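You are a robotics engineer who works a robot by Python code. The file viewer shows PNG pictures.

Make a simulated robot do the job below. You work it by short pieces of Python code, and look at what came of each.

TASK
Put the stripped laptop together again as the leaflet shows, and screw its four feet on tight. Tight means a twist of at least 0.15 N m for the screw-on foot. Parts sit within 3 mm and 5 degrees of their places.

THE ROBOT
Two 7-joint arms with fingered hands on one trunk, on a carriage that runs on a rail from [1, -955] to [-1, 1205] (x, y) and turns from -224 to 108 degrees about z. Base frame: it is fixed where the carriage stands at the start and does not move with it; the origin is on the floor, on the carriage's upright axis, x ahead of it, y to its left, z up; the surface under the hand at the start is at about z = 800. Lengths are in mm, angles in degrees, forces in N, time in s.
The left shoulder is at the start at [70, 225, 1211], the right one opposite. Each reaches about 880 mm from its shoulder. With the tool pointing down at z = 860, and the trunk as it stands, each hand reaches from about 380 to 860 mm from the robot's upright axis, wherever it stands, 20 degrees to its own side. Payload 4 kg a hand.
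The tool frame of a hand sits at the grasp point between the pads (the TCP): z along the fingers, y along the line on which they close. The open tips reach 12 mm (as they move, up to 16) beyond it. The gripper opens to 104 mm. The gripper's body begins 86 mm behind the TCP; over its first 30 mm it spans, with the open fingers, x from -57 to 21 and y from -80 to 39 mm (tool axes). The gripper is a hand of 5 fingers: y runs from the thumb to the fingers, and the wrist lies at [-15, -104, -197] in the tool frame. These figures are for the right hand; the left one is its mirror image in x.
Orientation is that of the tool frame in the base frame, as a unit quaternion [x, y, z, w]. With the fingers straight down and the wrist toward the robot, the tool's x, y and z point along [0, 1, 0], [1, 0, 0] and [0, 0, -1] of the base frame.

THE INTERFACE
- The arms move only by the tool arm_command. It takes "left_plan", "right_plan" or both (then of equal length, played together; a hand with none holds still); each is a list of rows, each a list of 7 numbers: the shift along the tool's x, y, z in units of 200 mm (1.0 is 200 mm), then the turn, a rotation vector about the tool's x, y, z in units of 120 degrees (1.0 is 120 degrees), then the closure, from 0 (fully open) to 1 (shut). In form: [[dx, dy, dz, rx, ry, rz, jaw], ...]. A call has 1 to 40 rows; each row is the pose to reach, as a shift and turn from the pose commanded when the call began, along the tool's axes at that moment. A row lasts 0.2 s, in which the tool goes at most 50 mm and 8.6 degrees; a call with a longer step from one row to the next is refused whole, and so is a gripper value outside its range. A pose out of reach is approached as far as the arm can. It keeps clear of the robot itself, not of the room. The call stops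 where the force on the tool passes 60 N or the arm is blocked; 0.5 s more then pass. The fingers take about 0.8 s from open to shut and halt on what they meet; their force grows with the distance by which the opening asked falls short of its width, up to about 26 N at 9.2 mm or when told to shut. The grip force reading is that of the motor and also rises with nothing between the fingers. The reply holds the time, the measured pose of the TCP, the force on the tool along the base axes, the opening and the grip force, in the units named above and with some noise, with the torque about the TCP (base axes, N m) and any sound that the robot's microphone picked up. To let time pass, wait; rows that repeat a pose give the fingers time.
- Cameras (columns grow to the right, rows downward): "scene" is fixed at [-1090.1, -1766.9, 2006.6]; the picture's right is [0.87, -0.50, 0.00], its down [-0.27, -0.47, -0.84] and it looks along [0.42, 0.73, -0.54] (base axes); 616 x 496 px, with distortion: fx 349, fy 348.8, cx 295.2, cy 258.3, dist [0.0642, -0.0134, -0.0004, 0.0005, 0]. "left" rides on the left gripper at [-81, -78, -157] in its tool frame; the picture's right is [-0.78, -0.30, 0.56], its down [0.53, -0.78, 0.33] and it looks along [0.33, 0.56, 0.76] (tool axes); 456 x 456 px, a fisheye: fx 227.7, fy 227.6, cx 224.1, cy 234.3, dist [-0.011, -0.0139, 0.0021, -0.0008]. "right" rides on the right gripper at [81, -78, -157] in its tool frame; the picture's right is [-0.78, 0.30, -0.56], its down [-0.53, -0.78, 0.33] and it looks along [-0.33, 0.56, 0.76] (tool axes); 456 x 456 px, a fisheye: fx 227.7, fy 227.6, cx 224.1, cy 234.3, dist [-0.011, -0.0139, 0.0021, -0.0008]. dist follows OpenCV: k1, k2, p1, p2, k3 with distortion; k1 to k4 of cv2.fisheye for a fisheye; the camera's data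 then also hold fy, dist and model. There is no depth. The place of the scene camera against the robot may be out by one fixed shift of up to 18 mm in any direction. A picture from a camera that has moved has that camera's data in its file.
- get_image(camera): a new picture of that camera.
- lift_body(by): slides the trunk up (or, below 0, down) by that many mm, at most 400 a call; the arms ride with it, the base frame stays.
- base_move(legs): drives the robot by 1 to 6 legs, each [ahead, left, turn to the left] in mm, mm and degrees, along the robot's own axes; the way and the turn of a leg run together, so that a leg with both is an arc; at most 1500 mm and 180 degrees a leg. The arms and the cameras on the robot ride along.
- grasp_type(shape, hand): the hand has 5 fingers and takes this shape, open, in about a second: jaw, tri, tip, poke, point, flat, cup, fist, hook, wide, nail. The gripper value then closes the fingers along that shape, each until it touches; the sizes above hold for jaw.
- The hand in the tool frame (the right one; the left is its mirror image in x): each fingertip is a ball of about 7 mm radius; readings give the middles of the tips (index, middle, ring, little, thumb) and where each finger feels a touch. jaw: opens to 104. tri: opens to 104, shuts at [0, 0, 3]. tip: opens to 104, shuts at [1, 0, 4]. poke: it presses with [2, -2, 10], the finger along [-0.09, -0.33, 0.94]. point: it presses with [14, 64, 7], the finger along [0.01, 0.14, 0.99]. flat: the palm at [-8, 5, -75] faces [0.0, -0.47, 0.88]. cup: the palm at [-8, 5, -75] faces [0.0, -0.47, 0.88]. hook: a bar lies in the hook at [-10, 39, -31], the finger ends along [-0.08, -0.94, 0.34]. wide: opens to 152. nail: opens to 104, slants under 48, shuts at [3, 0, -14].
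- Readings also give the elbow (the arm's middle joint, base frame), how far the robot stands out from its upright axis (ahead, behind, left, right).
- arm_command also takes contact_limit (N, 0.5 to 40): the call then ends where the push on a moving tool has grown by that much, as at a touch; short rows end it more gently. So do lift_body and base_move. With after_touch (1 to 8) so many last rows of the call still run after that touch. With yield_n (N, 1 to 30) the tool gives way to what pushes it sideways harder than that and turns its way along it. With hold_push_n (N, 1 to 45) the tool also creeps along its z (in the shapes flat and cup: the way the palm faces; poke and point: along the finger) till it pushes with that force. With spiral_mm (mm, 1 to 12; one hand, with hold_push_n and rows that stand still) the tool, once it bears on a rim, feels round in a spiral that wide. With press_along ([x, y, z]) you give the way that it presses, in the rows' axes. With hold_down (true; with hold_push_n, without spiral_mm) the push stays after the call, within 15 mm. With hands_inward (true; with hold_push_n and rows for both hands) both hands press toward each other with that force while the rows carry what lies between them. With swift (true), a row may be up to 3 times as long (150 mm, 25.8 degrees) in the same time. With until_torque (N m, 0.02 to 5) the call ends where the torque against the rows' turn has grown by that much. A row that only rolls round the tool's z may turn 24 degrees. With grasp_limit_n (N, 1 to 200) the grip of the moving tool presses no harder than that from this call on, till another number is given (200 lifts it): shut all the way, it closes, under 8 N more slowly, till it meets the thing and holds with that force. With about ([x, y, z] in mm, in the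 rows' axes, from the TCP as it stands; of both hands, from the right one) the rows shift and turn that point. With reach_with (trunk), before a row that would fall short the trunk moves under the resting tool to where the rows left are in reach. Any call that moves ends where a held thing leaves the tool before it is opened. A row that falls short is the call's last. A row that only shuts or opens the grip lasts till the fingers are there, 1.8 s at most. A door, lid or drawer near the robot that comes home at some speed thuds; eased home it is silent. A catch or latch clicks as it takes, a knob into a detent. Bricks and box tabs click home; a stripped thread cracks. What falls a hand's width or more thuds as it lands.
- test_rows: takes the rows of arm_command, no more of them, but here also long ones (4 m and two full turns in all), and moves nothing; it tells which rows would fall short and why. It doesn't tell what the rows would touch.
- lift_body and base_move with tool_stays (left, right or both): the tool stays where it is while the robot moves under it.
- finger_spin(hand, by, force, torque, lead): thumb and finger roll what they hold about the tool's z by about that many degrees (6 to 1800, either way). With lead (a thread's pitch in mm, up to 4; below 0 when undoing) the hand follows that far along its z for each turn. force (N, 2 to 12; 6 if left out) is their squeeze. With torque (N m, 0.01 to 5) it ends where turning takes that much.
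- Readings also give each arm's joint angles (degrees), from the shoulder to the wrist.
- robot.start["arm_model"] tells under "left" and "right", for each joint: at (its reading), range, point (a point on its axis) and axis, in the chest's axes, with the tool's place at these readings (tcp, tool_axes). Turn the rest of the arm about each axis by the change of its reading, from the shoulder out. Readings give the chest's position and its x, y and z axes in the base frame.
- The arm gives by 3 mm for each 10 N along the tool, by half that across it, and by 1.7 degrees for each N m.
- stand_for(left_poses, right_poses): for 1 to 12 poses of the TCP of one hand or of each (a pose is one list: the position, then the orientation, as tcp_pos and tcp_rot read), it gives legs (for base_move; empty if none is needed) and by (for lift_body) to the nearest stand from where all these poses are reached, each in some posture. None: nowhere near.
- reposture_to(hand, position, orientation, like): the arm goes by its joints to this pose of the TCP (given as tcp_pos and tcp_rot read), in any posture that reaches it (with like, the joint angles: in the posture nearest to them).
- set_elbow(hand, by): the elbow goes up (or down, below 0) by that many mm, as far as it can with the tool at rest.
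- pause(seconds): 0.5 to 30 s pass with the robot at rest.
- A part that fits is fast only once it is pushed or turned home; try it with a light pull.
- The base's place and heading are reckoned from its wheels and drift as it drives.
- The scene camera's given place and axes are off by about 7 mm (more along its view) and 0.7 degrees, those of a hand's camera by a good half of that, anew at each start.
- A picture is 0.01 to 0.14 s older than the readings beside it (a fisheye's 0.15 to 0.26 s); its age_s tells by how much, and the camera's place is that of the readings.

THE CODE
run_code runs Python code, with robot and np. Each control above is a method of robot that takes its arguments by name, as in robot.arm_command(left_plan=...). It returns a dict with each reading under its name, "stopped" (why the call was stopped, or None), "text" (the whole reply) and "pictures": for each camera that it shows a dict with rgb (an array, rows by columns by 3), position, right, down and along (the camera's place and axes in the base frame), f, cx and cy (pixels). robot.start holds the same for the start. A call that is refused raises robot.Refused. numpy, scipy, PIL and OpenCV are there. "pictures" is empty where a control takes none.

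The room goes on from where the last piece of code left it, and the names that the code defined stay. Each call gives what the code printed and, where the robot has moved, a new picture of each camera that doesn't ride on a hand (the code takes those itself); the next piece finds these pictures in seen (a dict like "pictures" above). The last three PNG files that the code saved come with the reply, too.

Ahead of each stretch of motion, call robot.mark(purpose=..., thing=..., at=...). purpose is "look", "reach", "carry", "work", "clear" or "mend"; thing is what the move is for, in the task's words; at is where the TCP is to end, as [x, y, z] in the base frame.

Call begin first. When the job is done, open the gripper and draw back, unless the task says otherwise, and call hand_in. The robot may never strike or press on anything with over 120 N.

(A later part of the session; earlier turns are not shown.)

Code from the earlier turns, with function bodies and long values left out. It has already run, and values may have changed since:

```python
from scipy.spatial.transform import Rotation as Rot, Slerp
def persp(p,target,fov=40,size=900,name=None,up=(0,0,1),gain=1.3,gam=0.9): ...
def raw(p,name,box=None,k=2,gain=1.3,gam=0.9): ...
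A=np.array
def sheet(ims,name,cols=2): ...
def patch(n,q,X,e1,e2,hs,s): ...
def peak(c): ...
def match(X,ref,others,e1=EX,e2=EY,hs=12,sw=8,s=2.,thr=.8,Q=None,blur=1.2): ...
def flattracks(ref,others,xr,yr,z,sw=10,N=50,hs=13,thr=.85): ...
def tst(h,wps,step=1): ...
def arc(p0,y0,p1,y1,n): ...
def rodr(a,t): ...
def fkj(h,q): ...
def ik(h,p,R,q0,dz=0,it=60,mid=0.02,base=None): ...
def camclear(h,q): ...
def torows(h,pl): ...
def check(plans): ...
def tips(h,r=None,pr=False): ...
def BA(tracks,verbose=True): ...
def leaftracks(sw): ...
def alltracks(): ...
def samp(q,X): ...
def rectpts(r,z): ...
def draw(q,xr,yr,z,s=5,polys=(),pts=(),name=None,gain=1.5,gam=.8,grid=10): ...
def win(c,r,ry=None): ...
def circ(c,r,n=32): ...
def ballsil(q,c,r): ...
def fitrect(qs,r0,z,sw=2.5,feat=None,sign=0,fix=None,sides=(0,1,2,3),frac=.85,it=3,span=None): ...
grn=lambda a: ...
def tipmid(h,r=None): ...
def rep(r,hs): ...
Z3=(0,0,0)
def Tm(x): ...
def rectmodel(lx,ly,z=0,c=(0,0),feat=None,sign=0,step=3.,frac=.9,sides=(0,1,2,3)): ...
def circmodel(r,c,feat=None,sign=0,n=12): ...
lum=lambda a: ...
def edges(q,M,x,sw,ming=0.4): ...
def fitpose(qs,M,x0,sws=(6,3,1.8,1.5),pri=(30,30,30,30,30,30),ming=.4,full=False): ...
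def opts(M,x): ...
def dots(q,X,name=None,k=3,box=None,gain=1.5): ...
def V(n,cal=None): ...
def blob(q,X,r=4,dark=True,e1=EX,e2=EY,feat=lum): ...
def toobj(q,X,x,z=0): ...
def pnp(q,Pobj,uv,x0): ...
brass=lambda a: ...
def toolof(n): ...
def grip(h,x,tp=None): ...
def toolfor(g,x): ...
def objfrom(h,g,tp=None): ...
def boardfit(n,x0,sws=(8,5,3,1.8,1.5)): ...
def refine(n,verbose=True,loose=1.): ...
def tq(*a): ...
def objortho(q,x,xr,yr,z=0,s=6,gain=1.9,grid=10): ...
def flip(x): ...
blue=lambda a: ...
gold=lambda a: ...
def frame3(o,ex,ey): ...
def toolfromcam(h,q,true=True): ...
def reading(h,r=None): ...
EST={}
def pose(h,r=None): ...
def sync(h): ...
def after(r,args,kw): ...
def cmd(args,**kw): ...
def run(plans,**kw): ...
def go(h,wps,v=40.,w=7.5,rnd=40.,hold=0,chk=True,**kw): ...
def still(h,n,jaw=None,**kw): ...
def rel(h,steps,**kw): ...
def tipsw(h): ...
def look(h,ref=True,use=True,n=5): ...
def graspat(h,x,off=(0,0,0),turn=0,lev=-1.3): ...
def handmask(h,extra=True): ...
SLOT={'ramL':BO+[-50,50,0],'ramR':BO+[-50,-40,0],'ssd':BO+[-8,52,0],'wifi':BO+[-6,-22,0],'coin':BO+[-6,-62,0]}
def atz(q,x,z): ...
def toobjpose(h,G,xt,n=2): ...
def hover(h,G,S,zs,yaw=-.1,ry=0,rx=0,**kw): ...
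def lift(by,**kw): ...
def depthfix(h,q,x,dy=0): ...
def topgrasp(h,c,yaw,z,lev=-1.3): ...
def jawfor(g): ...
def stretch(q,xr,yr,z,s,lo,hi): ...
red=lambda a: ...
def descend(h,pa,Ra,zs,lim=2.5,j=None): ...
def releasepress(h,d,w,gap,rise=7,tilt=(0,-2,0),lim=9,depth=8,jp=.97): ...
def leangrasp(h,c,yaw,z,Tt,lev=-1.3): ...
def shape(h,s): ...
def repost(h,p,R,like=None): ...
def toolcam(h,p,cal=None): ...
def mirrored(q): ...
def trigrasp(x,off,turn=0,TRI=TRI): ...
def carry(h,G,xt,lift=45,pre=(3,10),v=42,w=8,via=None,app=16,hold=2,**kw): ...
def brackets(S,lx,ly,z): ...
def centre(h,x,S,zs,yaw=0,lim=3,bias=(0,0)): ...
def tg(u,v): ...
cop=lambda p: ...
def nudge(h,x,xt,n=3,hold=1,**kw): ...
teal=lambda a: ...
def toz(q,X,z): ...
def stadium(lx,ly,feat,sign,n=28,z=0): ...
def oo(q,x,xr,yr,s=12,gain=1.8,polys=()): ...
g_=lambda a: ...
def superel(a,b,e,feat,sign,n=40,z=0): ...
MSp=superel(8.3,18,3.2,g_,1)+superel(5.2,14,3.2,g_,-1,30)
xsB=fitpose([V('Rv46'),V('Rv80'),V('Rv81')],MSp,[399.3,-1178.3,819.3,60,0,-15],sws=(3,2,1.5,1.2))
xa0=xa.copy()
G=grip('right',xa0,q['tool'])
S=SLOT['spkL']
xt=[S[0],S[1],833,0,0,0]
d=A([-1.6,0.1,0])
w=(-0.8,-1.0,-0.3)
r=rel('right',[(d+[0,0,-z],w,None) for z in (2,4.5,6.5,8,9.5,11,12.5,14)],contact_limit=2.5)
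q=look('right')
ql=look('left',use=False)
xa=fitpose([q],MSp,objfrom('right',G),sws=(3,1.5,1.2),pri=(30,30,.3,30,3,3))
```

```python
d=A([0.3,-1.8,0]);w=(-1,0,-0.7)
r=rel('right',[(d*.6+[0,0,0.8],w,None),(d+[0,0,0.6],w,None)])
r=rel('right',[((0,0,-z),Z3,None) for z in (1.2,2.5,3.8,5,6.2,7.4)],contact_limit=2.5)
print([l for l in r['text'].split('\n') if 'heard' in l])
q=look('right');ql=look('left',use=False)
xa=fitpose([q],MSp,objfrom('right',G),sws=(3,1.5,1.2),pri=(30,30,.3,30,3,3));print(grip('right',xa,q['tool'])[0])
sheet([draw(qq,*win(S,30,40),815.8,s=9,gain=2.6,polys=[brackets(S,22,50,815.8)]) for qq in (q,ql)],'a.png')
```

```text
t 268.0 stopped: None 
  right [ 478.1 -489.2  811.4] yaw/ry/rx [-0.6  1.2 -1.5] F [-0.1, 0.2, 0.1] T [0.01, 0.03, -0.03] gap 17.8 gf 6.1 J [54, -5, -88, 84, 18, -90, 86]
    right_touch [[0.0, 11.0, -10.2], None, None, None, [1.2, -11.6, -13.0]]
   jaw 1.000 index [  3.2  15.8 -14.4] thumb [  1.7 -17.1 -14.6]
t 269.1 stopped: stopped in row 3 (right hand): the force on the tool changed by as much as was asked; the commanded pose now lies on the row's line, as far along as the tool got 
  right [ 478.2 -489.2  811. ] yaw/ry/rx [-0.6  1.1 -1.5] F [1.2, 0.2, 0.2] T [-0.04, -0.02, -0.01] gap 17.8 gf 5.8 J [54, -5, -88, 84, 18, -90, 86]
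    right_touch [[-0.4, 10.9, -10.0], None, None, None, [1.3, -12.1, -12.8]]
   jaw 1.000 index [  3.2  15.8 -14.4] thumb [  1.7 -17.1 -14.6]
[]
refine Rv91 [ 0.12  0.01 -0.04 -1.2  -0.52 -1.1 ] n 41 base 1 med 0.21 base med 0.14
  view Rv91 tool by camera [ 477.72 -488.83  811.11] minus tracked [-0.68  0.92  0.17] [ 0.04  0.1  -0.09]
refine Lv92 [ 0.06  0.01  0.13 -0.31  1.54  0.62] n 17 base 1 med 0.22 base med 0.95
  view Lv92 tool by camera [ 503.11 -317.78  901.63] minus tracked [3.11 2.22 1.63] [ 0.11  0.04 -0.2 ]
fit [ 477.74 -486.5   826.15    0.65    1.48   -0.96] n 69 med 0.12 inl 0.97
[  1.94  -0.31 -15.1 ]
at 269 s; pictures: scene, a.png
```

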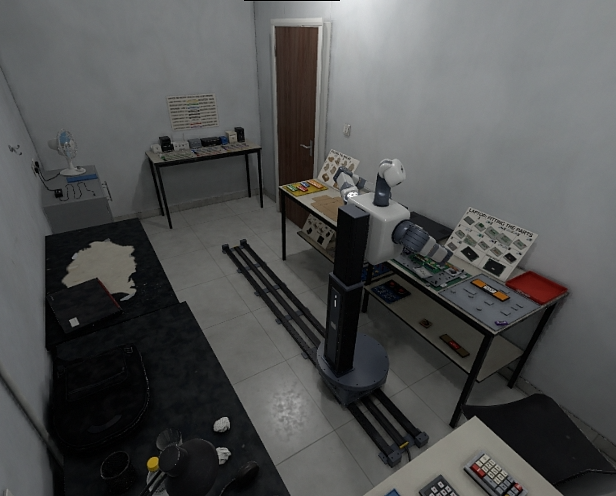

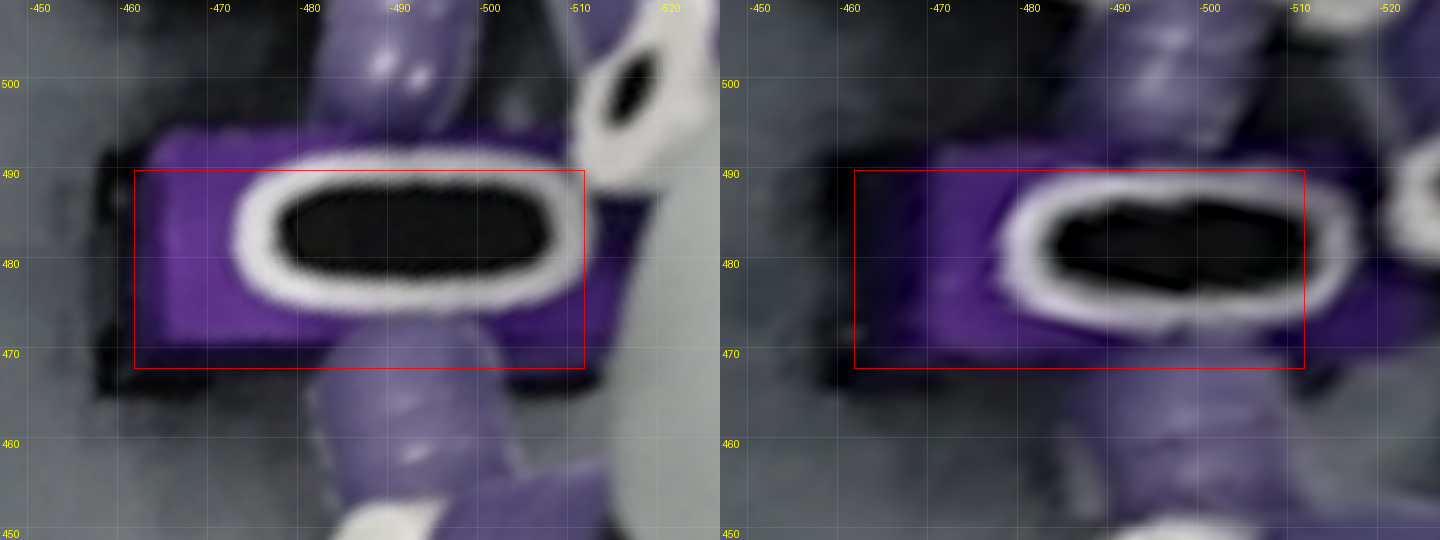

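```python
r=rel('right',[((0.4,0.15,0.3),(0,0,-0.3),None),((0.8,0.3,0),(0.3,0,-0.5),None),((1.1,0.4,0),(0.5,0,-0.5),None)]+[((1.2,0.4,0),(0.5,0,-0.5),None)]*4,hold_push_n=2.5)
print([l for l in r['text'].split('\n') if 'heard' in l])
q=look('right');ql=look('left',use=False)
xa=fitpose([q],MSp,objfrom('right',G),sws=(3,1.5,1.2),pri=(30,30,.3,30,3,3));print(grip('right',xa,q['tool'])[0])
sheet([draw(qq,*win(S,30,40),815.8,s=9,gain=2.6,polys=[brackets(S,22,50,815.8)]) for qq in (q,ql)],'a.png')
```

```text
t 270.6 stopped: None 
  right [ 479.  -488.3  810.8] yaw/ry/rx [-1.1  0.7 -1. ] F [-1.2, -0.3, 2.7] T [-0.05, -0.09, 0.05] gap 18.1 gf 5.8 J [54, -5, -88, 84, 18, -90, 87]
    right_mean force [-1.68, -0.22, 2.57]
    right_touch [[0.6, 10.6, -9.9], None, None, None, [0.7, -12.0, -12.6]]
   jaw 1.000 index [  3.3  14.6 -14.3] thumb [  1.7 -17.1 -14.6]
[]
refine Rv93 [ 0.04  0.02 -0.05  1.26  0.1   0.63] n 42 base 1 med 0.23 base med 0.05
  view Rv93 tool by camera [ 478.43 -487.91  810.99] minus tracked [-0.04 -0.42  0.16] [ 0.03  0.11 -0.08]
refine Lv94 [ 0.05  0.03  0.06 -0.21  2.17  0.74] n 23 base 2 med 0.19 base med 0.24
  view Lv94 tool by camera [ 503.03 -317.33  901.59] minus tracked [3.03 2.67 1.59] [ 0.11 -0.03 -0.25]
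fit [ 478.07 -485.7   826.07    0.04    0.71   -0.84] n 68 med 0.11 inl 0.97
[  1.94  -0.63 -15.1 ]
at 271 s; pictures: scene, a.png
```

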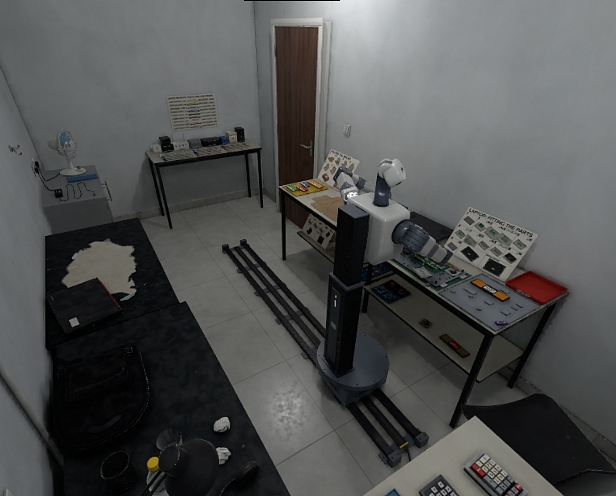

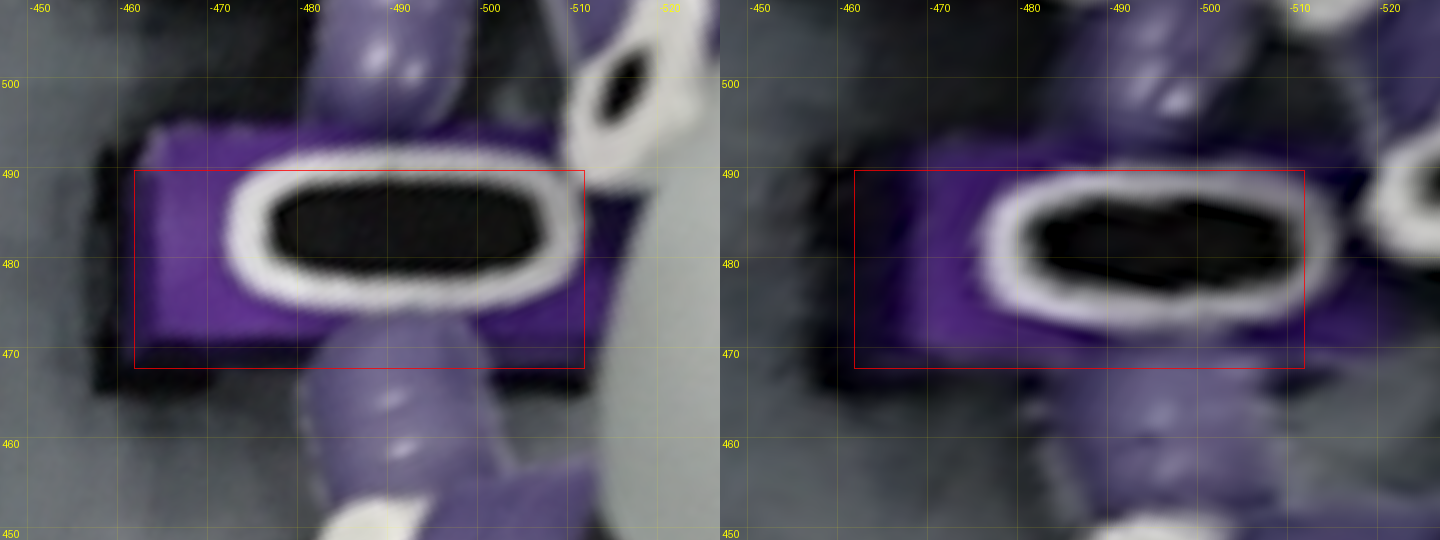

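```python
d=A([-0.6,0.9,0])
r=rel('right',[(d*.6+[0,0,1.5],(0.5,0,0),None),(d+[0,0,1.2],(0.8,0,0),None)])
r=rel('right',[((0,0,-z),Z3,None) for z in (1.2,2.5,3.8,5,6.2,7.4)],contact_limit=2.5)
print([l for l in r['text'].split('\n') if 'heard' in l])
G=(G[0]+[0,0,2.3],G[1])
q=look('right');ql=look('left',use=False)
xa=fitpose([q],MSp,objfrom('right',G),sws=(3,1.5,1.2),pri=(30,30,.05,30,3,3));print(grip('right',xa,q['tool'])[0])
sheet([draw(qq,*win(S,30,40),815.8,s=9,gain=2.6,polys=[brackets(S,22,50,815.8)]) for qq in (q,ql)],'a.png')
```

```text
t 271.2 stopped: None 
  right [ 478.2 -487.9  810.6] yaw/ry/rx [-1.1  1.1 -0.2] F [0.5, -0.6, 0.5] T [-0.01, -0.06, -0.04] gap 18.1 gf 6.1 J [54, -4, -88, 84, 18, -89, 87]
    right_touch [[0.2, 9.6, -10.0], None, None, None, [1.2, -12.0, -13.2]]
   jaw 1.000 index [  3.3  14.6 -14.3] thumb [  1.7 -17.1 -14.6]
t 272.3 stopped: stopped in row 3 (right hand): the force on the tool changed by as much as was asked; the commanded pose now lies on the row's line, as far along as the tool got 
  right [ 477.8 -487.4  810.3] yaw/ry/rx [-1.1  1.1 -0.2] F [0.3, -0.8, 0.4] T [-0.03, -0.03, 0.02] gap 18.1 gf 6.0 J [54, -4, -88, 84, 18, -89, 87]
    right_touch [[0.0, 9.7, -9.3], None, None, None, [1.8, -11.4, -12.3]]
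   jaw 1.000 index [  3.3  14.6 -14.3] thumb [  1.7 -17.1 -14.6]
[]
refine Rv95 [ 0.03 -0.11  0.01  0.17 -0.87 -0.04] n 45 base 1 med 0.26 base med 0.06
  view Rv95 tool by camera [ 477.94 -486.65  811.05] minus tracked [0.44 0.38 0.67] [-0.   -0.03 -0.06]
refine Lv96 [ 0.07  0.    0.13 -0.3   1.36  0.67] n 18 base 1 med 0.2 base med 1.1
  view Lv96 tool by camera [ 503.05 -318.03  901.72] minus tracked [3.05 1.97 1.72] [ 0.11  0.05 -0.2 ]
fit [ 478.79 -486.02  823.88    0.08   -0.64   -1.1 ] n 69 med 0.11 inl 0.97
[  0.61   0.61 -12.85]
at 272 s; pictures: scene, a.png
```

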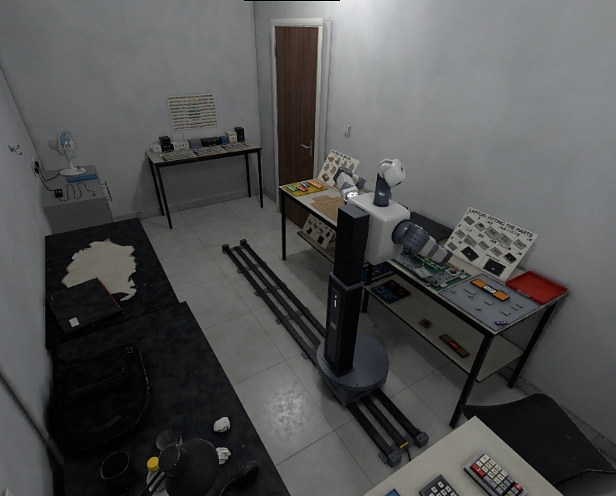

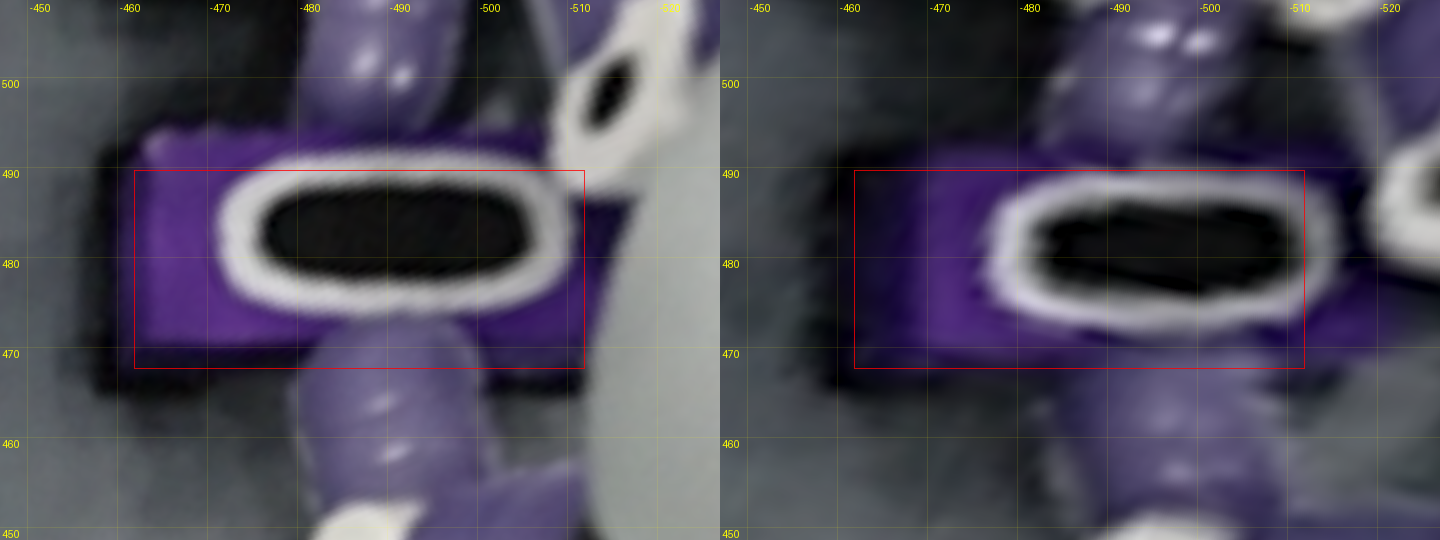

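```python
d=A([1.0,-0.4,0])
r=rel('right',[(d*.6+[0,0,1.0],(0.5,0.3,0),None),(d+[0,0,0.8],(0.7,0.5,0),None)])
r=still('right',4,hold_push_n=9,spiral_mm=2)
print([l for l in r['text'].split('\n') if not l.startswith(('left','right'))])
q=look('right');ql=look('left',use=False)
xa=fitpose([q],MSp,objfrom('right',G),sws=(3,1.5,1.2),pri=(30,30,.05,30,3,3));print(grip('right',xa,q['tool'])[0])
sheet([draw(qq,*win(S,30,40),815.8,s=9,gain=2.6,polys=[brackets(S,22,50,815.8)]) for qq in (q,ql)],'a.png')
```

```text
t 272.9 stopped: None 
  right [ 478.7 -488.1  811.1] yaw/ry/rx [-1.1  1.6  0.2] F [-2.2, 0.1, 1.1] T [-0.02, -0.01, 0.03] gap 18.1 gf 6.1 J [54, -4, -87, 84, 18, -89, 87]
    right_touch [[0.1, 10.4, -9.4], None, None, None, [1.9, -12.1, -13.0]]
   jaw 1.000 index [  3.3  14.6 -14.3] thumb [  1.7 -17.1 -14.6]
t 289.8 stopped: None ['the right tool went since the first touch: [-0.9, -0.1, -0.2]']
  right [ 477.9 -488.   810.4] yaw/ry/rx [-1.1  1.4  0.6] F [-2.3, -0.2, 4.7] T [0.02, -0.2, 0.01] gap 16.0 gf 6.2 J [52, -4, -86, 84, 16, -89, 85]
    right_mean force [-2.22, -0.36, 5.52]
    right_touch [[1.8, 10.7, -12.7], None, None, None, [1.0, -11.5, -10.5]]
   jaw 1.000 index [  3.   14.8 -12.6] thumb [  3.4 -16.9 -14.6]
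['clock: 289.8', 'the right tool went since the first touch: [-0.9, -0.1, -0.2]', 'trunk travel left (down, up): [-710.0, 230.0]', 'robot x, y, heading: [1.3, -633.5, -1.4]', 'stands out: [560.0, 228.0, 2059.0, 545.0]', 'chest position: [-0.9, -632.7, 1215.5]', 'chest axes: [[0.9998, -0.0206, 0.0012], [0.0206, 0.9998, 0.0005], [-0.0012, -0.0005, 1.0]]']
refine Rv97 [ 0.1   0.01  0.03 -0.58 -0.79  0.04] n 45 base 1 med 0.26 base med 0.1
  view Rv97 tool by camera [ 478.27 -487.66  811.27] minus tracked [0.28 0.53 0.36] [-0.02  0.14  0.06]
refine Lv98 [ 0.04  0.07  0.11 -0.49  1.87 -0.46] n 34 base 1 med 0.14 base med 0.87
  view Lv98 tool by camera [ 502.3  -317.83  900.93] minus tracked [2.3  2.17 0.93] [ 0.03 -0.03 -0.14]
fit [ 478.48 -486.13  824.12    1.24   -0.98    0.99] n 70 med 0.12 inl 0.96
[  1.66  -0.17 -12.84]
at 290 s; pictures: scene, a.png
```

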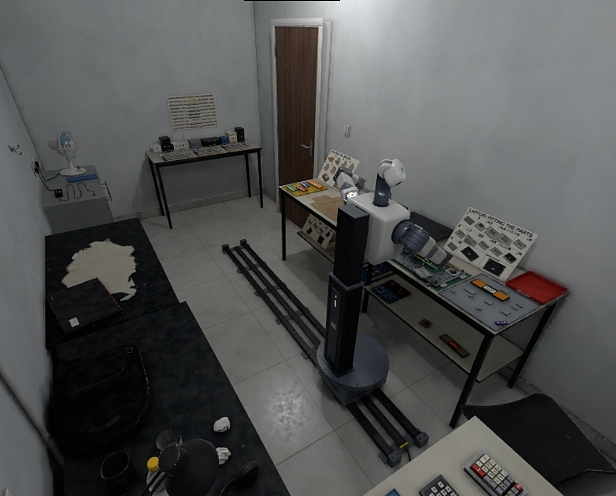

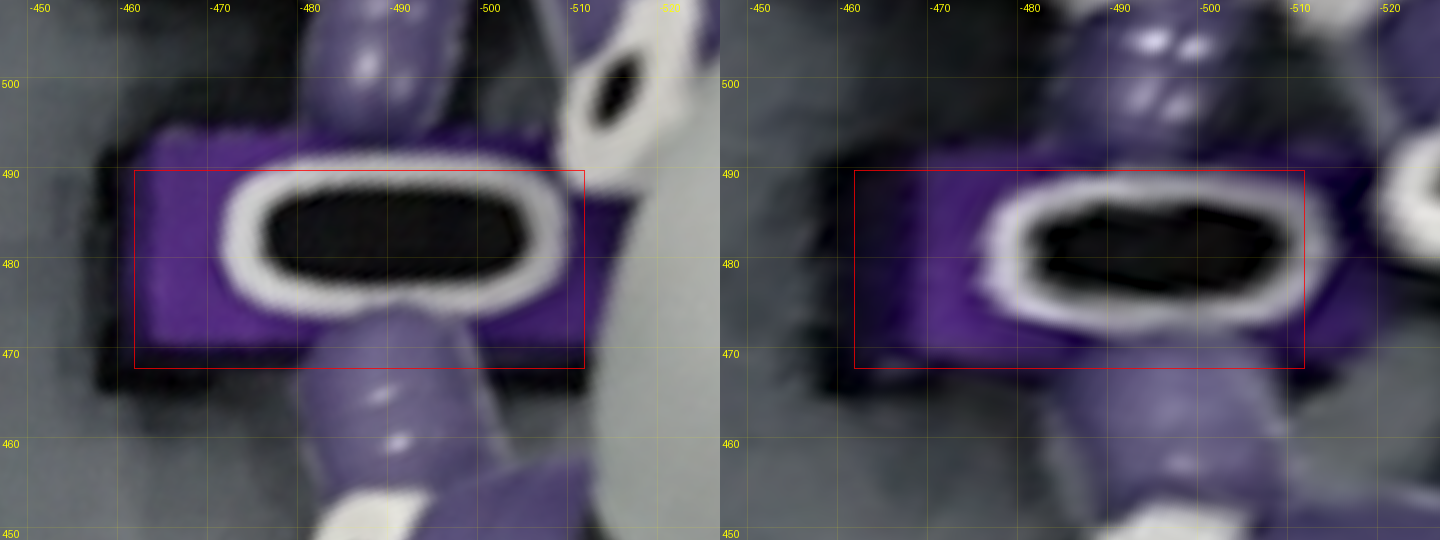

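```python
r=rel('right',[((0.2,0,2.2),(-0.3,-2,-0.2),None),((1.0,-0.1,2.0),(-0.6,-4.5,-0.4),None)])
r=rel('right',[((0,0,-z),Z3,None) for z in (1.2,2.5,3.8,5,6.2)],contact_limit=2.5)
print([l for l in r['text'].split('\n') if 'heard' in l])
q=look('right');ql=look('left',use=False)
xa=fitpose([q],MSp,objfrom('right',G),sws=(3,1.5,1.2),pri=(30,30,.05,30,3,3));print(grip('right',xa,q['tool'])[0])
sheet([draw(qq,*win(S,30,40),815.8,s=9,gain=2.6,polys=[brackets(S,22,50,815.8)]) for qq in (q,ql)],'a.png')
```

```text
t 290.4 stopped: None 
  right [ 478.3 -488.1  810.2] yaw/ry/rx [-1.3 -2.6 -0. ] F [-2.0, 0.5, 2.5] T [0.0, 0.0, -0.06] gap 16.0 gf 6.2 J [52, -4, -88, 85, 12, -90, 88]
    right_touch [[3.5, 10.4, -12.7], None, None, None, [0.1, -11.1, -10.1]]
   jaw 1.000 index [  3.   14.8 -12.6] thumb [  2.5 -17.1 -16.3]
t 291.5 stopped: stopped in row 3 (right hand): the force on the tool changed by as much as was asked; the commanded pose now lies on the row's line, as far along as the tool got 
  right [ 479.  -489.1  809.7] yaw/ry/rx [-1.3 -2.5  0.1] F [-1.3, 0.4, 1.0] T [0.0, 0.04, -0.03] gap 16.3 gf 6.2 J [52, -4, -88, 85, 12, -90, 88]
    right_touch [[3.4, 10.5, -13.7], None, None, None, [-0.2, -11.1, -10.0]]
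   jaw 1.000 index [  3.2  15.8 -12.7] thumb [  2.5 -17.1 -16.3]
[]
refine Rv99 [ 0.04  0.   -0.06  0.2  -0.84  0.52] n 45 base 2 med 0.24 base med 0.34
  view Rv99 tool by camera [ 478.58 -487.46  809.89] minus tracked [0.23 0.86 0.09] [-0.    0.04 -0.09]
refine Lv100 [-0.    0.06 -0.02 -0.53  1.18 -0.19] n 52 base 2 med 0.18 base med 0.16
  view Lv100 tool by camera [ 503.58 -317.18  900.55] minus tracked [3.58 2.82 0.55] [ 0.02 -0.01 -0.25]
fit [ 479.26 -486.45  822.71    0.22   -1.63    0.66] n 70 med 0.12 inl 0.99
[  1.04   1.2  -12.78]
at 292 s; pictures: scene, a.png
```

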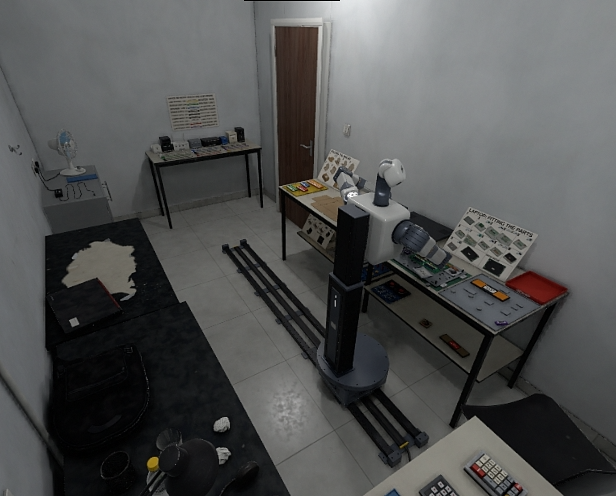

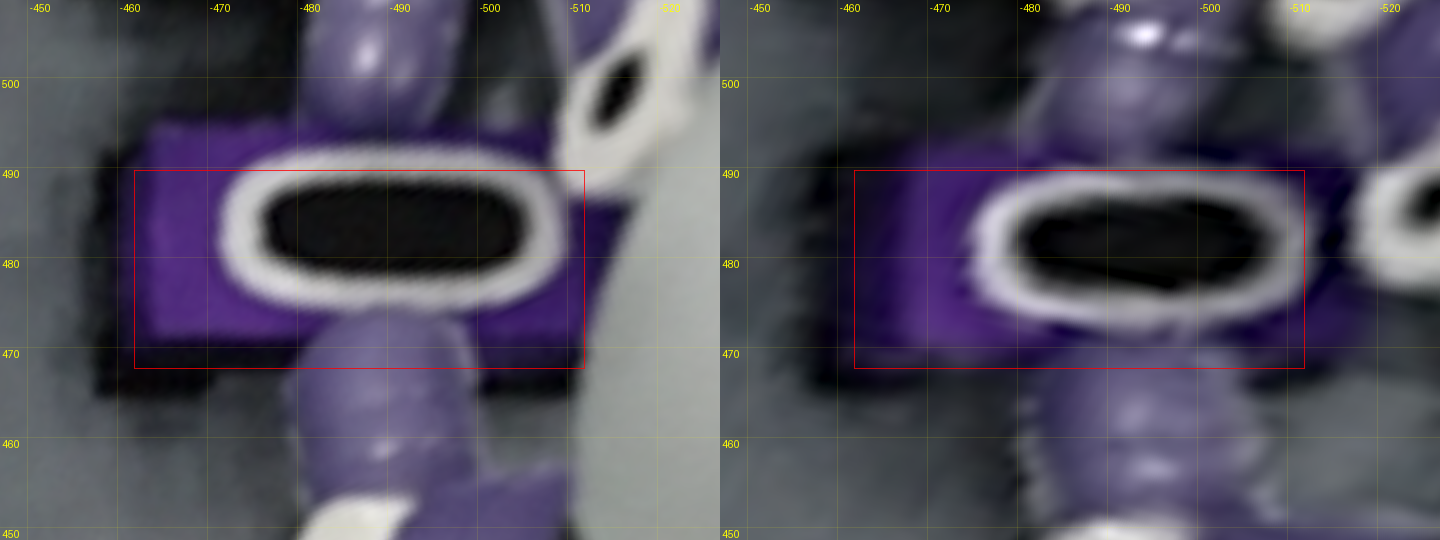

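```python
r=rel('right',[((-0.6,0,0.6),Z3,None),((-0.8,0,0.8),Z3,jawfor(27)),((-0.8,0,6),Z3,jawfor(27)),((-0.8,0,14),Z3,jawfor(27)),((-0.8,0,15),Z3,jawfor(27))])
print([l for l in r['text'].split('\n') if 'heard' in l])
q=look('right');ql=look('left',use=False)
xa=fitpose([q,ql],MSp,[479,-486.4,821,0,0,0],sws=(3,1.5,1.2))
sheet([draw(qq,*win(S,30,40),815.8,s=9,gain=2.6,polys=[brackets(S,22,50,815.8)]) for qq in (q,ql)]+[persp(qq,(478.6,-487,817),fov=f_,size=720,gain=2.6).crop((0,90,720,630)) for qq,f_ in ((q,28),(ql,14))],'a.png')
```

```text
t 293.3 stopped: None 
  right [ 478.9 -488.3  824. ] yaw/ry/rx [-1.3 -2.6 -0. ] F [0.4, -0.3, 0.1] T [0.0, 0.02, 0.01] gap 27.4 gf 0.1 J [52, -4, -87, 87, 13, -92, 87]
   jaw 0.736 index [  2.7  21.4 -12.9] thumb [  2.6 -22.4 -14.6]
[]
refine Rv101 [ 0.06  0.04 -0.15 -0.46  0.16  2.  ] n 43 base 2 med 0.23 base med 0.41
  view Rv101 tool by camera [ 478.58 -487.16  822.89] minus tracked [ 0.8  0.3 -2. ] [ 0.1  -0.05 -0.11]
refine Lv102 [-0.01  0.05 -0.03 -0.39  1.03 -0.6 ] n 52 base 1 med 0.18 base med 0.03
  view Lv102 tool by camera [ 503.69 -317.14  900.72] minus tracked [3.69 2.86 0.72] [ 0.01 -0.   -0.26]
fit [ 479.02 -485.56  824.78    1.48    2.96    1.91] n 140 med 0.12 inl 1.00
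at 293 s; pictures: scene, a.png
```

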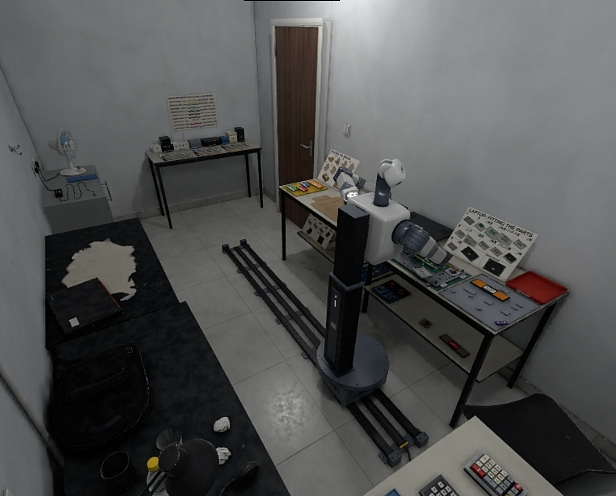

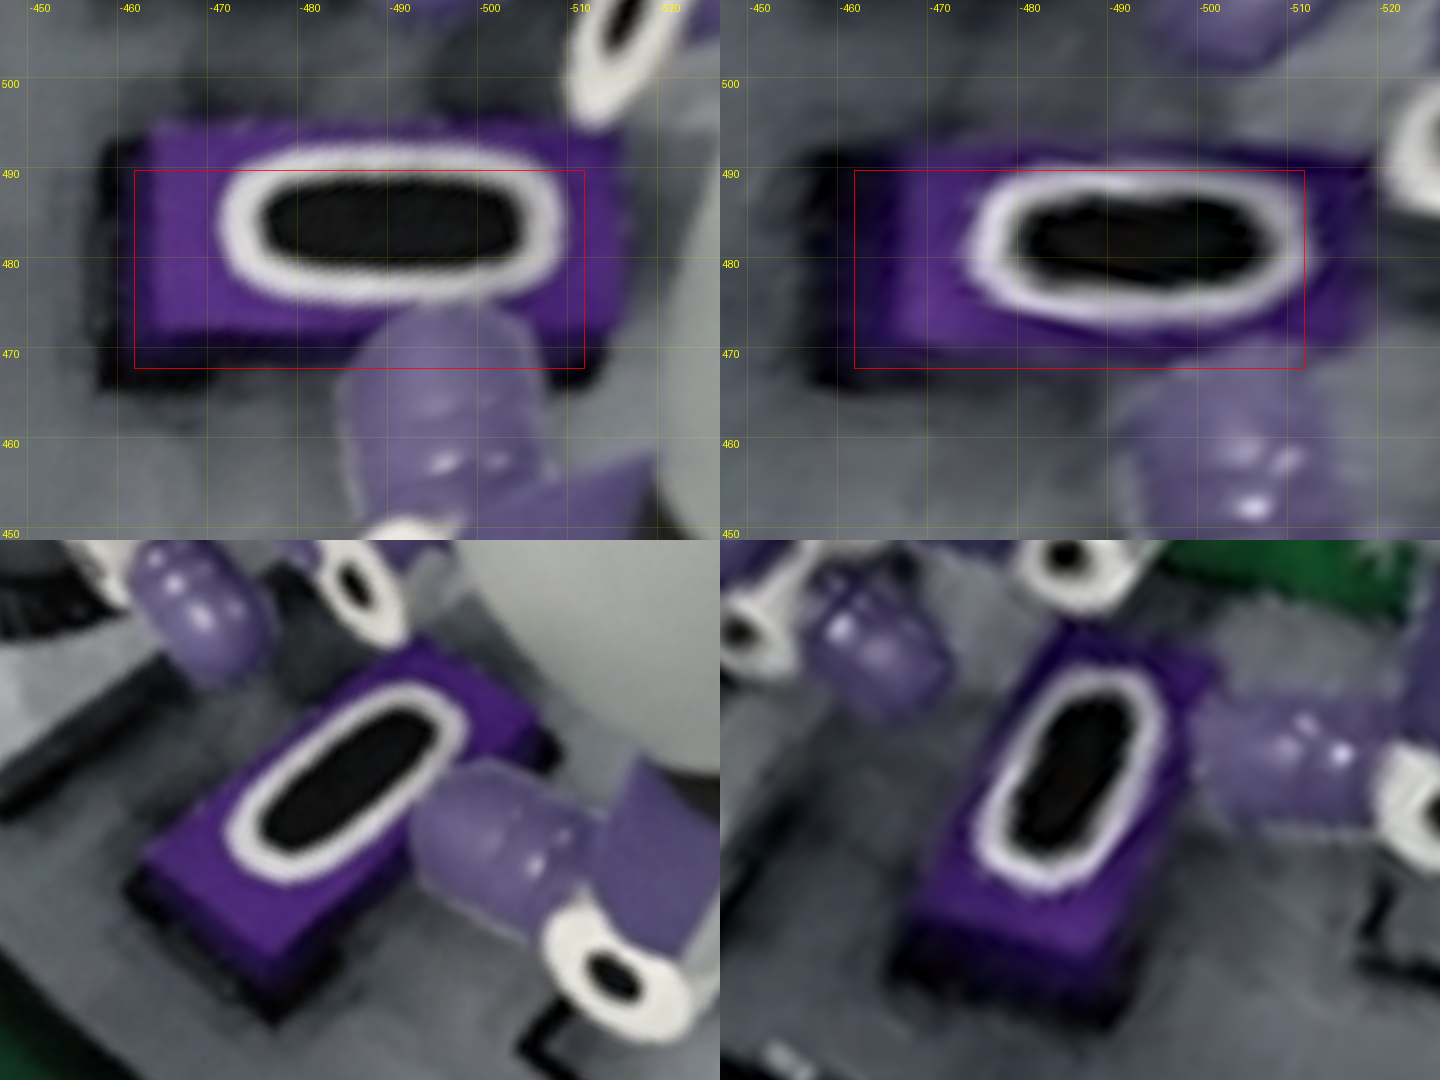

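```python
robot.mark(purpose='work',thing='speaker',at=[479,-488,816])
r=rel('right',[((0.8,-1,0),(0,1,1),0.9),((0.8,-1,0),(0,1.3,1),0.97),((0.8,-1,0),(0,1.3,1),0.97)])
r=rel('right',[((0,0,-z),Z3,None) for z in np.arange(2,14,1.5)],contact_limit=10)
print([l for l in r['text'].split('\n') if 'heard' in l])
q=look('right');ql=look('left',use=False)
for n in ('Rv85','Rv86'): fitpose([V(n)],MSp,[383.5,-939.3,814.8,12.3,0,0],sws=(2,1.5,1.2),pri=(30,30,30,30,.1,.1))
for n in ('Rv87','Rv93','Rv101'): fitpose([V(n)],MSp,[479,-486.3,824 if n!='Rv87' else 834,0,0,0],sws=(2,1.5,1.2),pri=(30,30,30,30,1,1))
sheet([draw(qq,*win(S,30,40),815.8,s=9,gain=2.6,polys=[brackets(S,22,50,815.8)]) for qq in (q,ql)],'a.png')
```

```text
t 294.4 stopped: None 
  right [ 479.  -490.1  824.6] yaw/ry/rx [-0.6 -1.7  0.2] F [0.6, 0.4, -0.2] T [0.0, -0.02, 0.02] gap 9.0 gf 0.0 J [53, -4, -86, 87, 14, -91, 86]
   jaw 0.970 index [  2.5   9.6 -13.2] thumb [  2.4 -13.4 -15.9]
   ! tracked [ 479.38 -488.16  810.39] read [ 482.1 -488.8  813.9]
t 296.5 stopped: None 
  right [ 482.1 -488.8  813.9] yaw/ry/rx [-0.6 -1.9  0.2] F [0.0, 0.0, 2.2] T [0.03, 0.0, -0.03] gap 4.3 gf 4.6 J [52, -4, -86, 86, 13, -90, 86]
    right_touch [[5.7, 6.8, -11.1], None, None, None, None]
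   jaw 0.970 index [  4.5   6.3 -15.8] thumb [  3.2  -7.2 -16.9]
[]
refine Rv103 [ 0.09  0.02 -0.08 -0.07  0.46  0.06] n 44 base 2 med 0.23 base med 0.2
  view Rv103 tool by camera [ 480.64 -487.8   814.93] minus tracked [1.26 0.36 4.54] [ 0.21 -0.6  -0.1 ]
refine Lv104 [-0.02  0.07 -0.04 -0.34  0.7  -0.88] n 52 base 1 med 0.19 base med 0.03
  view Lv104 tool by camera [ 503.44 -317.33  900.84] minus tracked [3.44 2.67 0.84] [ 0.   -0.01 -0.27]
fit [ 385.4  -940.5   811.41   12.77   -0.      0.  ] n 70 med 0.11 inl 1.00
fit [ 385.2  -940.36  811.77   11.55    0.     -0.  ] n 67 med 0.11 inl 1.00
fit [ 482.1  -488.38  831.33   -0.92    0.3    -0.33] n 70 med 0.09 inl 0.99
fit [ 478.35 -486.01  825.5     0.34    0.22   -0.38] n 69 med 0.12 inl 0.99
fit [ 480.82 -487.47  821.37   -0.01    0.18   -0.09] n 70 med 0.11 inl 1.00
at 296 s; pictures: scene, a.png
```

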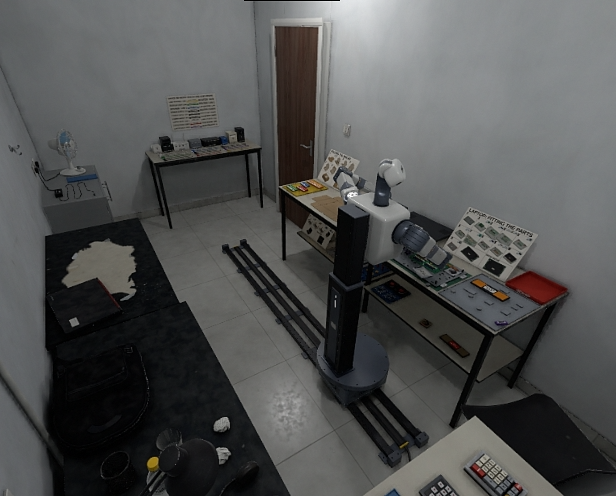

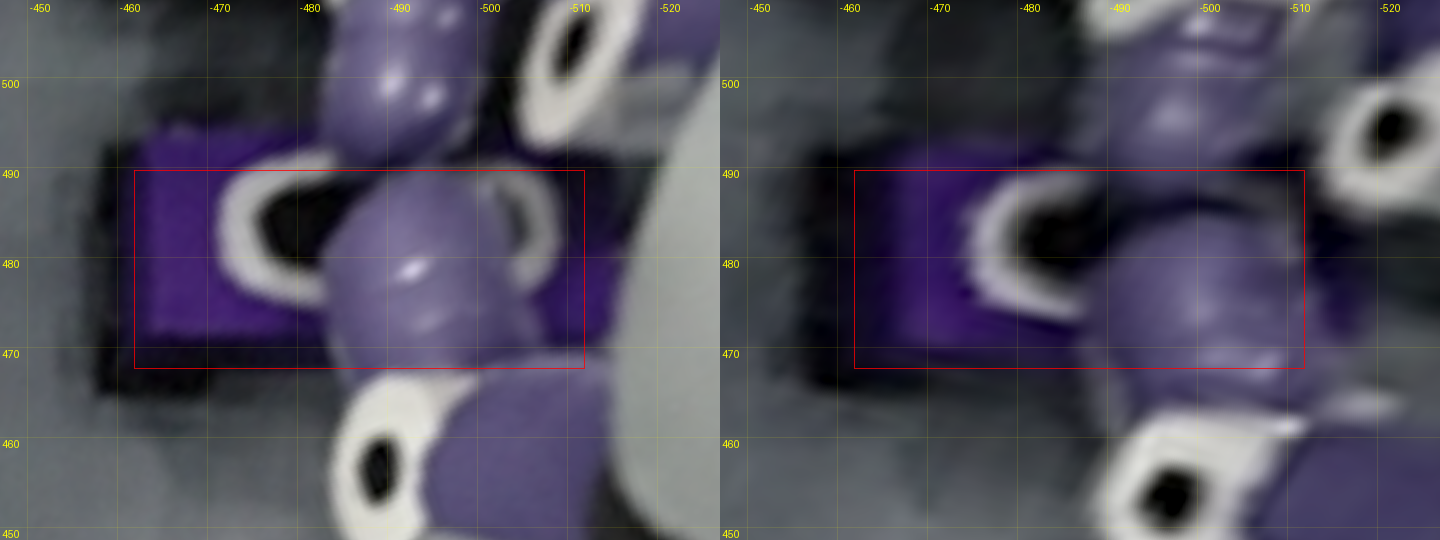

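```python
EST['right']=(pose('right')[0]-[1,0,3],pose('right')[1])
r=rel('right',[((0,0,-z),Z3,None) for z in np.arange(1.5,9.1,1.5)],contact_limit=9)
print([l for l in r['text'].split('\n') if 'heard' in l])
q=look('right')
draw(q,*win(S,30,40),815.8,s=9,gain=2.6,polys=[brackets(S,22,50,815.8)],name='a.png')
```

```text
t 297.2 stopped: stopped in row 2 (right hand): the held thing left the tool; the commanded pose is now the measured one 
  right [ 481.3 -487.5  815.2] yaw/ry/rx [-0.5 -1.9  0.2] F [-0.5, 0.2, 4.7] T [0.03, -0.07, -0.04] gap 3.6 gf 0.1 J [52, -4, -86, 86, 13, -90, 86]
    right_touch [[6.8, 6.4, -7.3], None, None, None, [1.6, -9.8, -6.8]]
   jaw 0.970 index [  4.4   9.1 -13.7] thumb [  2.9  -9.  -14.9]
[]
refine Rv105 [-0.    0.05 -0.07 -0.08 -1.02  0.38] n 43 base 2 med 0.24 base med 0.18
  view Rv105 tool by camera [ 480.46 -487.39  815.51] minus tracked [0.05 0.37 0.12] [ 0.1   0.01 -0.07]
at 297 s; pictures: scene, a.png
```

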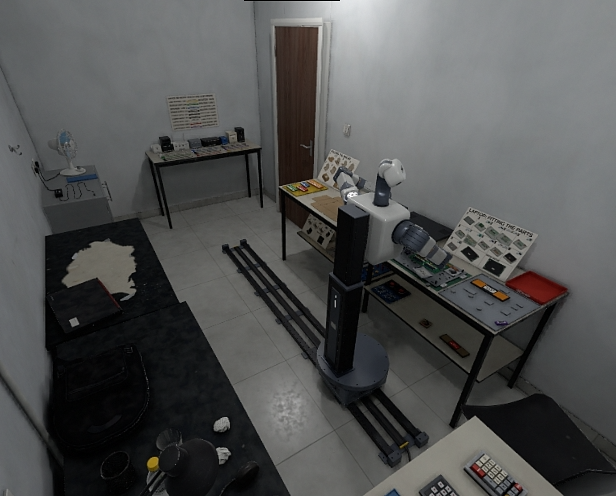

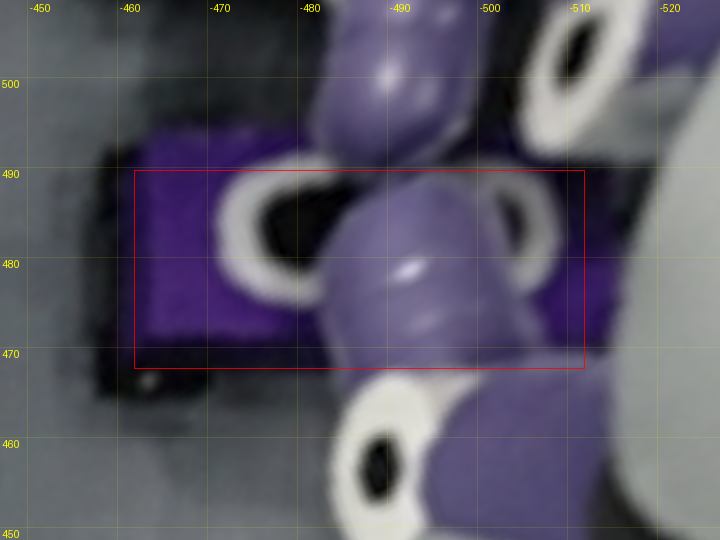

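```python
r=rel('right',[((0,0,-z),Z3,None) for z in np.arange(1.5,7.6,1.5)],contact_limit=8)
print([l for l in r['text'].split('\n') if 'heard' in l])
pg,Rg=graspat('right',xsB,(0,0,-8.8),0,lev=1)
print(pg,Rg.as_euler('zyx',degrees=True));ax=-Rg.apply([0,0,1])
p,R=pose('right')
pT,RT=topgrasp('right',SLOT['spkR'],0,813,lev=0)
print(tst('right',[(p+[0,0,50],R),(pg+[0,0,60],Rg),(pg,Rg),(pg+[0,0,60],Rg),(pT+[0,0,50],RT),(pT,RT)]))
```

```text
t 298.8 stopped: stopped in row 5 (right hand): the force on the tool changed by as much as was asked; the commanded pose now lies on the row's line, as far along as the tool got 
  right [ 481.9 -487.2  818.3] yaw/ry/rx [-0.5 -2.3  0.6] F [-0.3, -0.3, 3.5] T [0.06, 0.0, 0.01] gap 3.0 gf 0.0 J [52, -4, -86, 86, 12, -90, 86]
    right_touch [[6.7, 6.3, -5.5], None, None, None, [2.2, -9.1, -6.2]]
   jaw 0.970 index [  3.3  10.2 -13.8] thumb [  2.1 -10.2 -13.8]
[]
[  401.07 -1181.41   804.46] [-150.51   -4.24  169.22]
every row is in reach
at 299 s; pictures: scene
```

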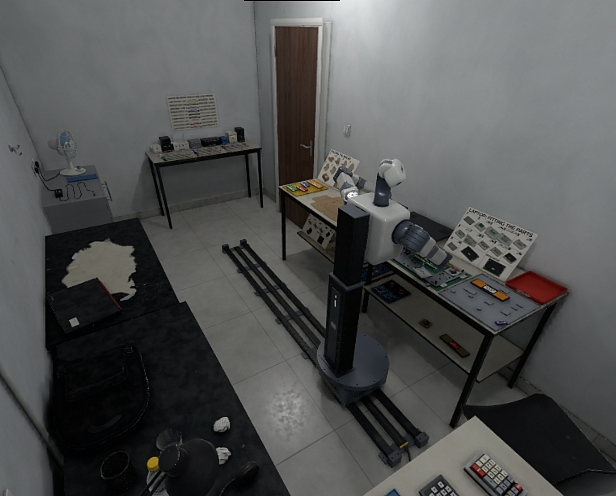

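```python
robot.mark(purpose='reach',thing='speaker',at=[float(v) for v in pg])
r=go('right',[(p+[-2,-8,42],R,0.85),(pg+[8,45,62],Slerp([0,1],Rot.concatenate([R,Rg]))(.93),jawfor(33)),(pg+ax*22,Rg,jawfor(33))],v=47,w=8.3,rnd=30,hold=2)
q=look('right');ql=look('left',use=False)
xa=fitpose([q],MSp,xsB,sws=(4,3,1.5,1.2),pri=(30,30,.1,30,1,1))
xa2=fitpose([q,V('Rv80'),V('Rv81'),V('Rv46')],MSp,xsB,sws=(3,1.5,1.2))
print(tipsw('right')[[0,4]],tipmid('right'))
sheet([draw(q,*win(xa,40),xa[2],s=9,gain=1.8,polys=[rectpts((xa[0],xa[1],xa[3],22,50),xa[2])]),persp(ql,(478.6,-487,817),fov=14,size=720,gain=2.2)],'a.png');raw(q,'b.png')
```

```text
t 302.9 stopped: None 
  right [  401.4 -1176.9   826.7] yaw/ry/rx [ 60.4   4.6 -11. ] F [0.0, -0.2, 0.1] T [0.0, 0.0, -0.01] gap 32.2 gf 0.1 J [56, 85, -84, 83, 119, -53, -80]
    right_mean force [-0.06, -0.37, -0.05]
   jaw 0.681 index [  2.2  23.1 -12.9] thumb [  1.7 -24.2 -15.1]
refine Rv106 [ 0.03  0.04 -0.12 -0.34  0.94 -0.5 ] n 49 base 9 med 0.21 base med 0.35
  view Rv106 tool by camera [  399.8  -1179.56   827.03] minus tracked [-2.89 -2.25  1.01] [-0.16  0.53 -0.28]
refine Lv107 [ 0.01  0.05 -0.03 -0.25  0.85 -0.55] n 60 base 10 med 0.19 base med 0.2
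  view Lv107 tool by camera [ 503.5  -317.15  900.67] minus tracked [3.5  2.85 0.67] [ 0.03 -0.01 -0.24]
fit [  398.86 -1178.9    819.31    62.14     4.03   -10.27] n 70 med 0.10 inl 1.00
fit [  399.41 -1178.57   818.82    60.74     3.18   -10.25] n 280 med 0.28 inl 0.84
[[  410.37 -1156.5    834.86]
 [  387.66 -1196.32   846.74]] [  1.95  -0.55 -14.  ]
at 303 s; pictures: scene, a.png, b.png
```

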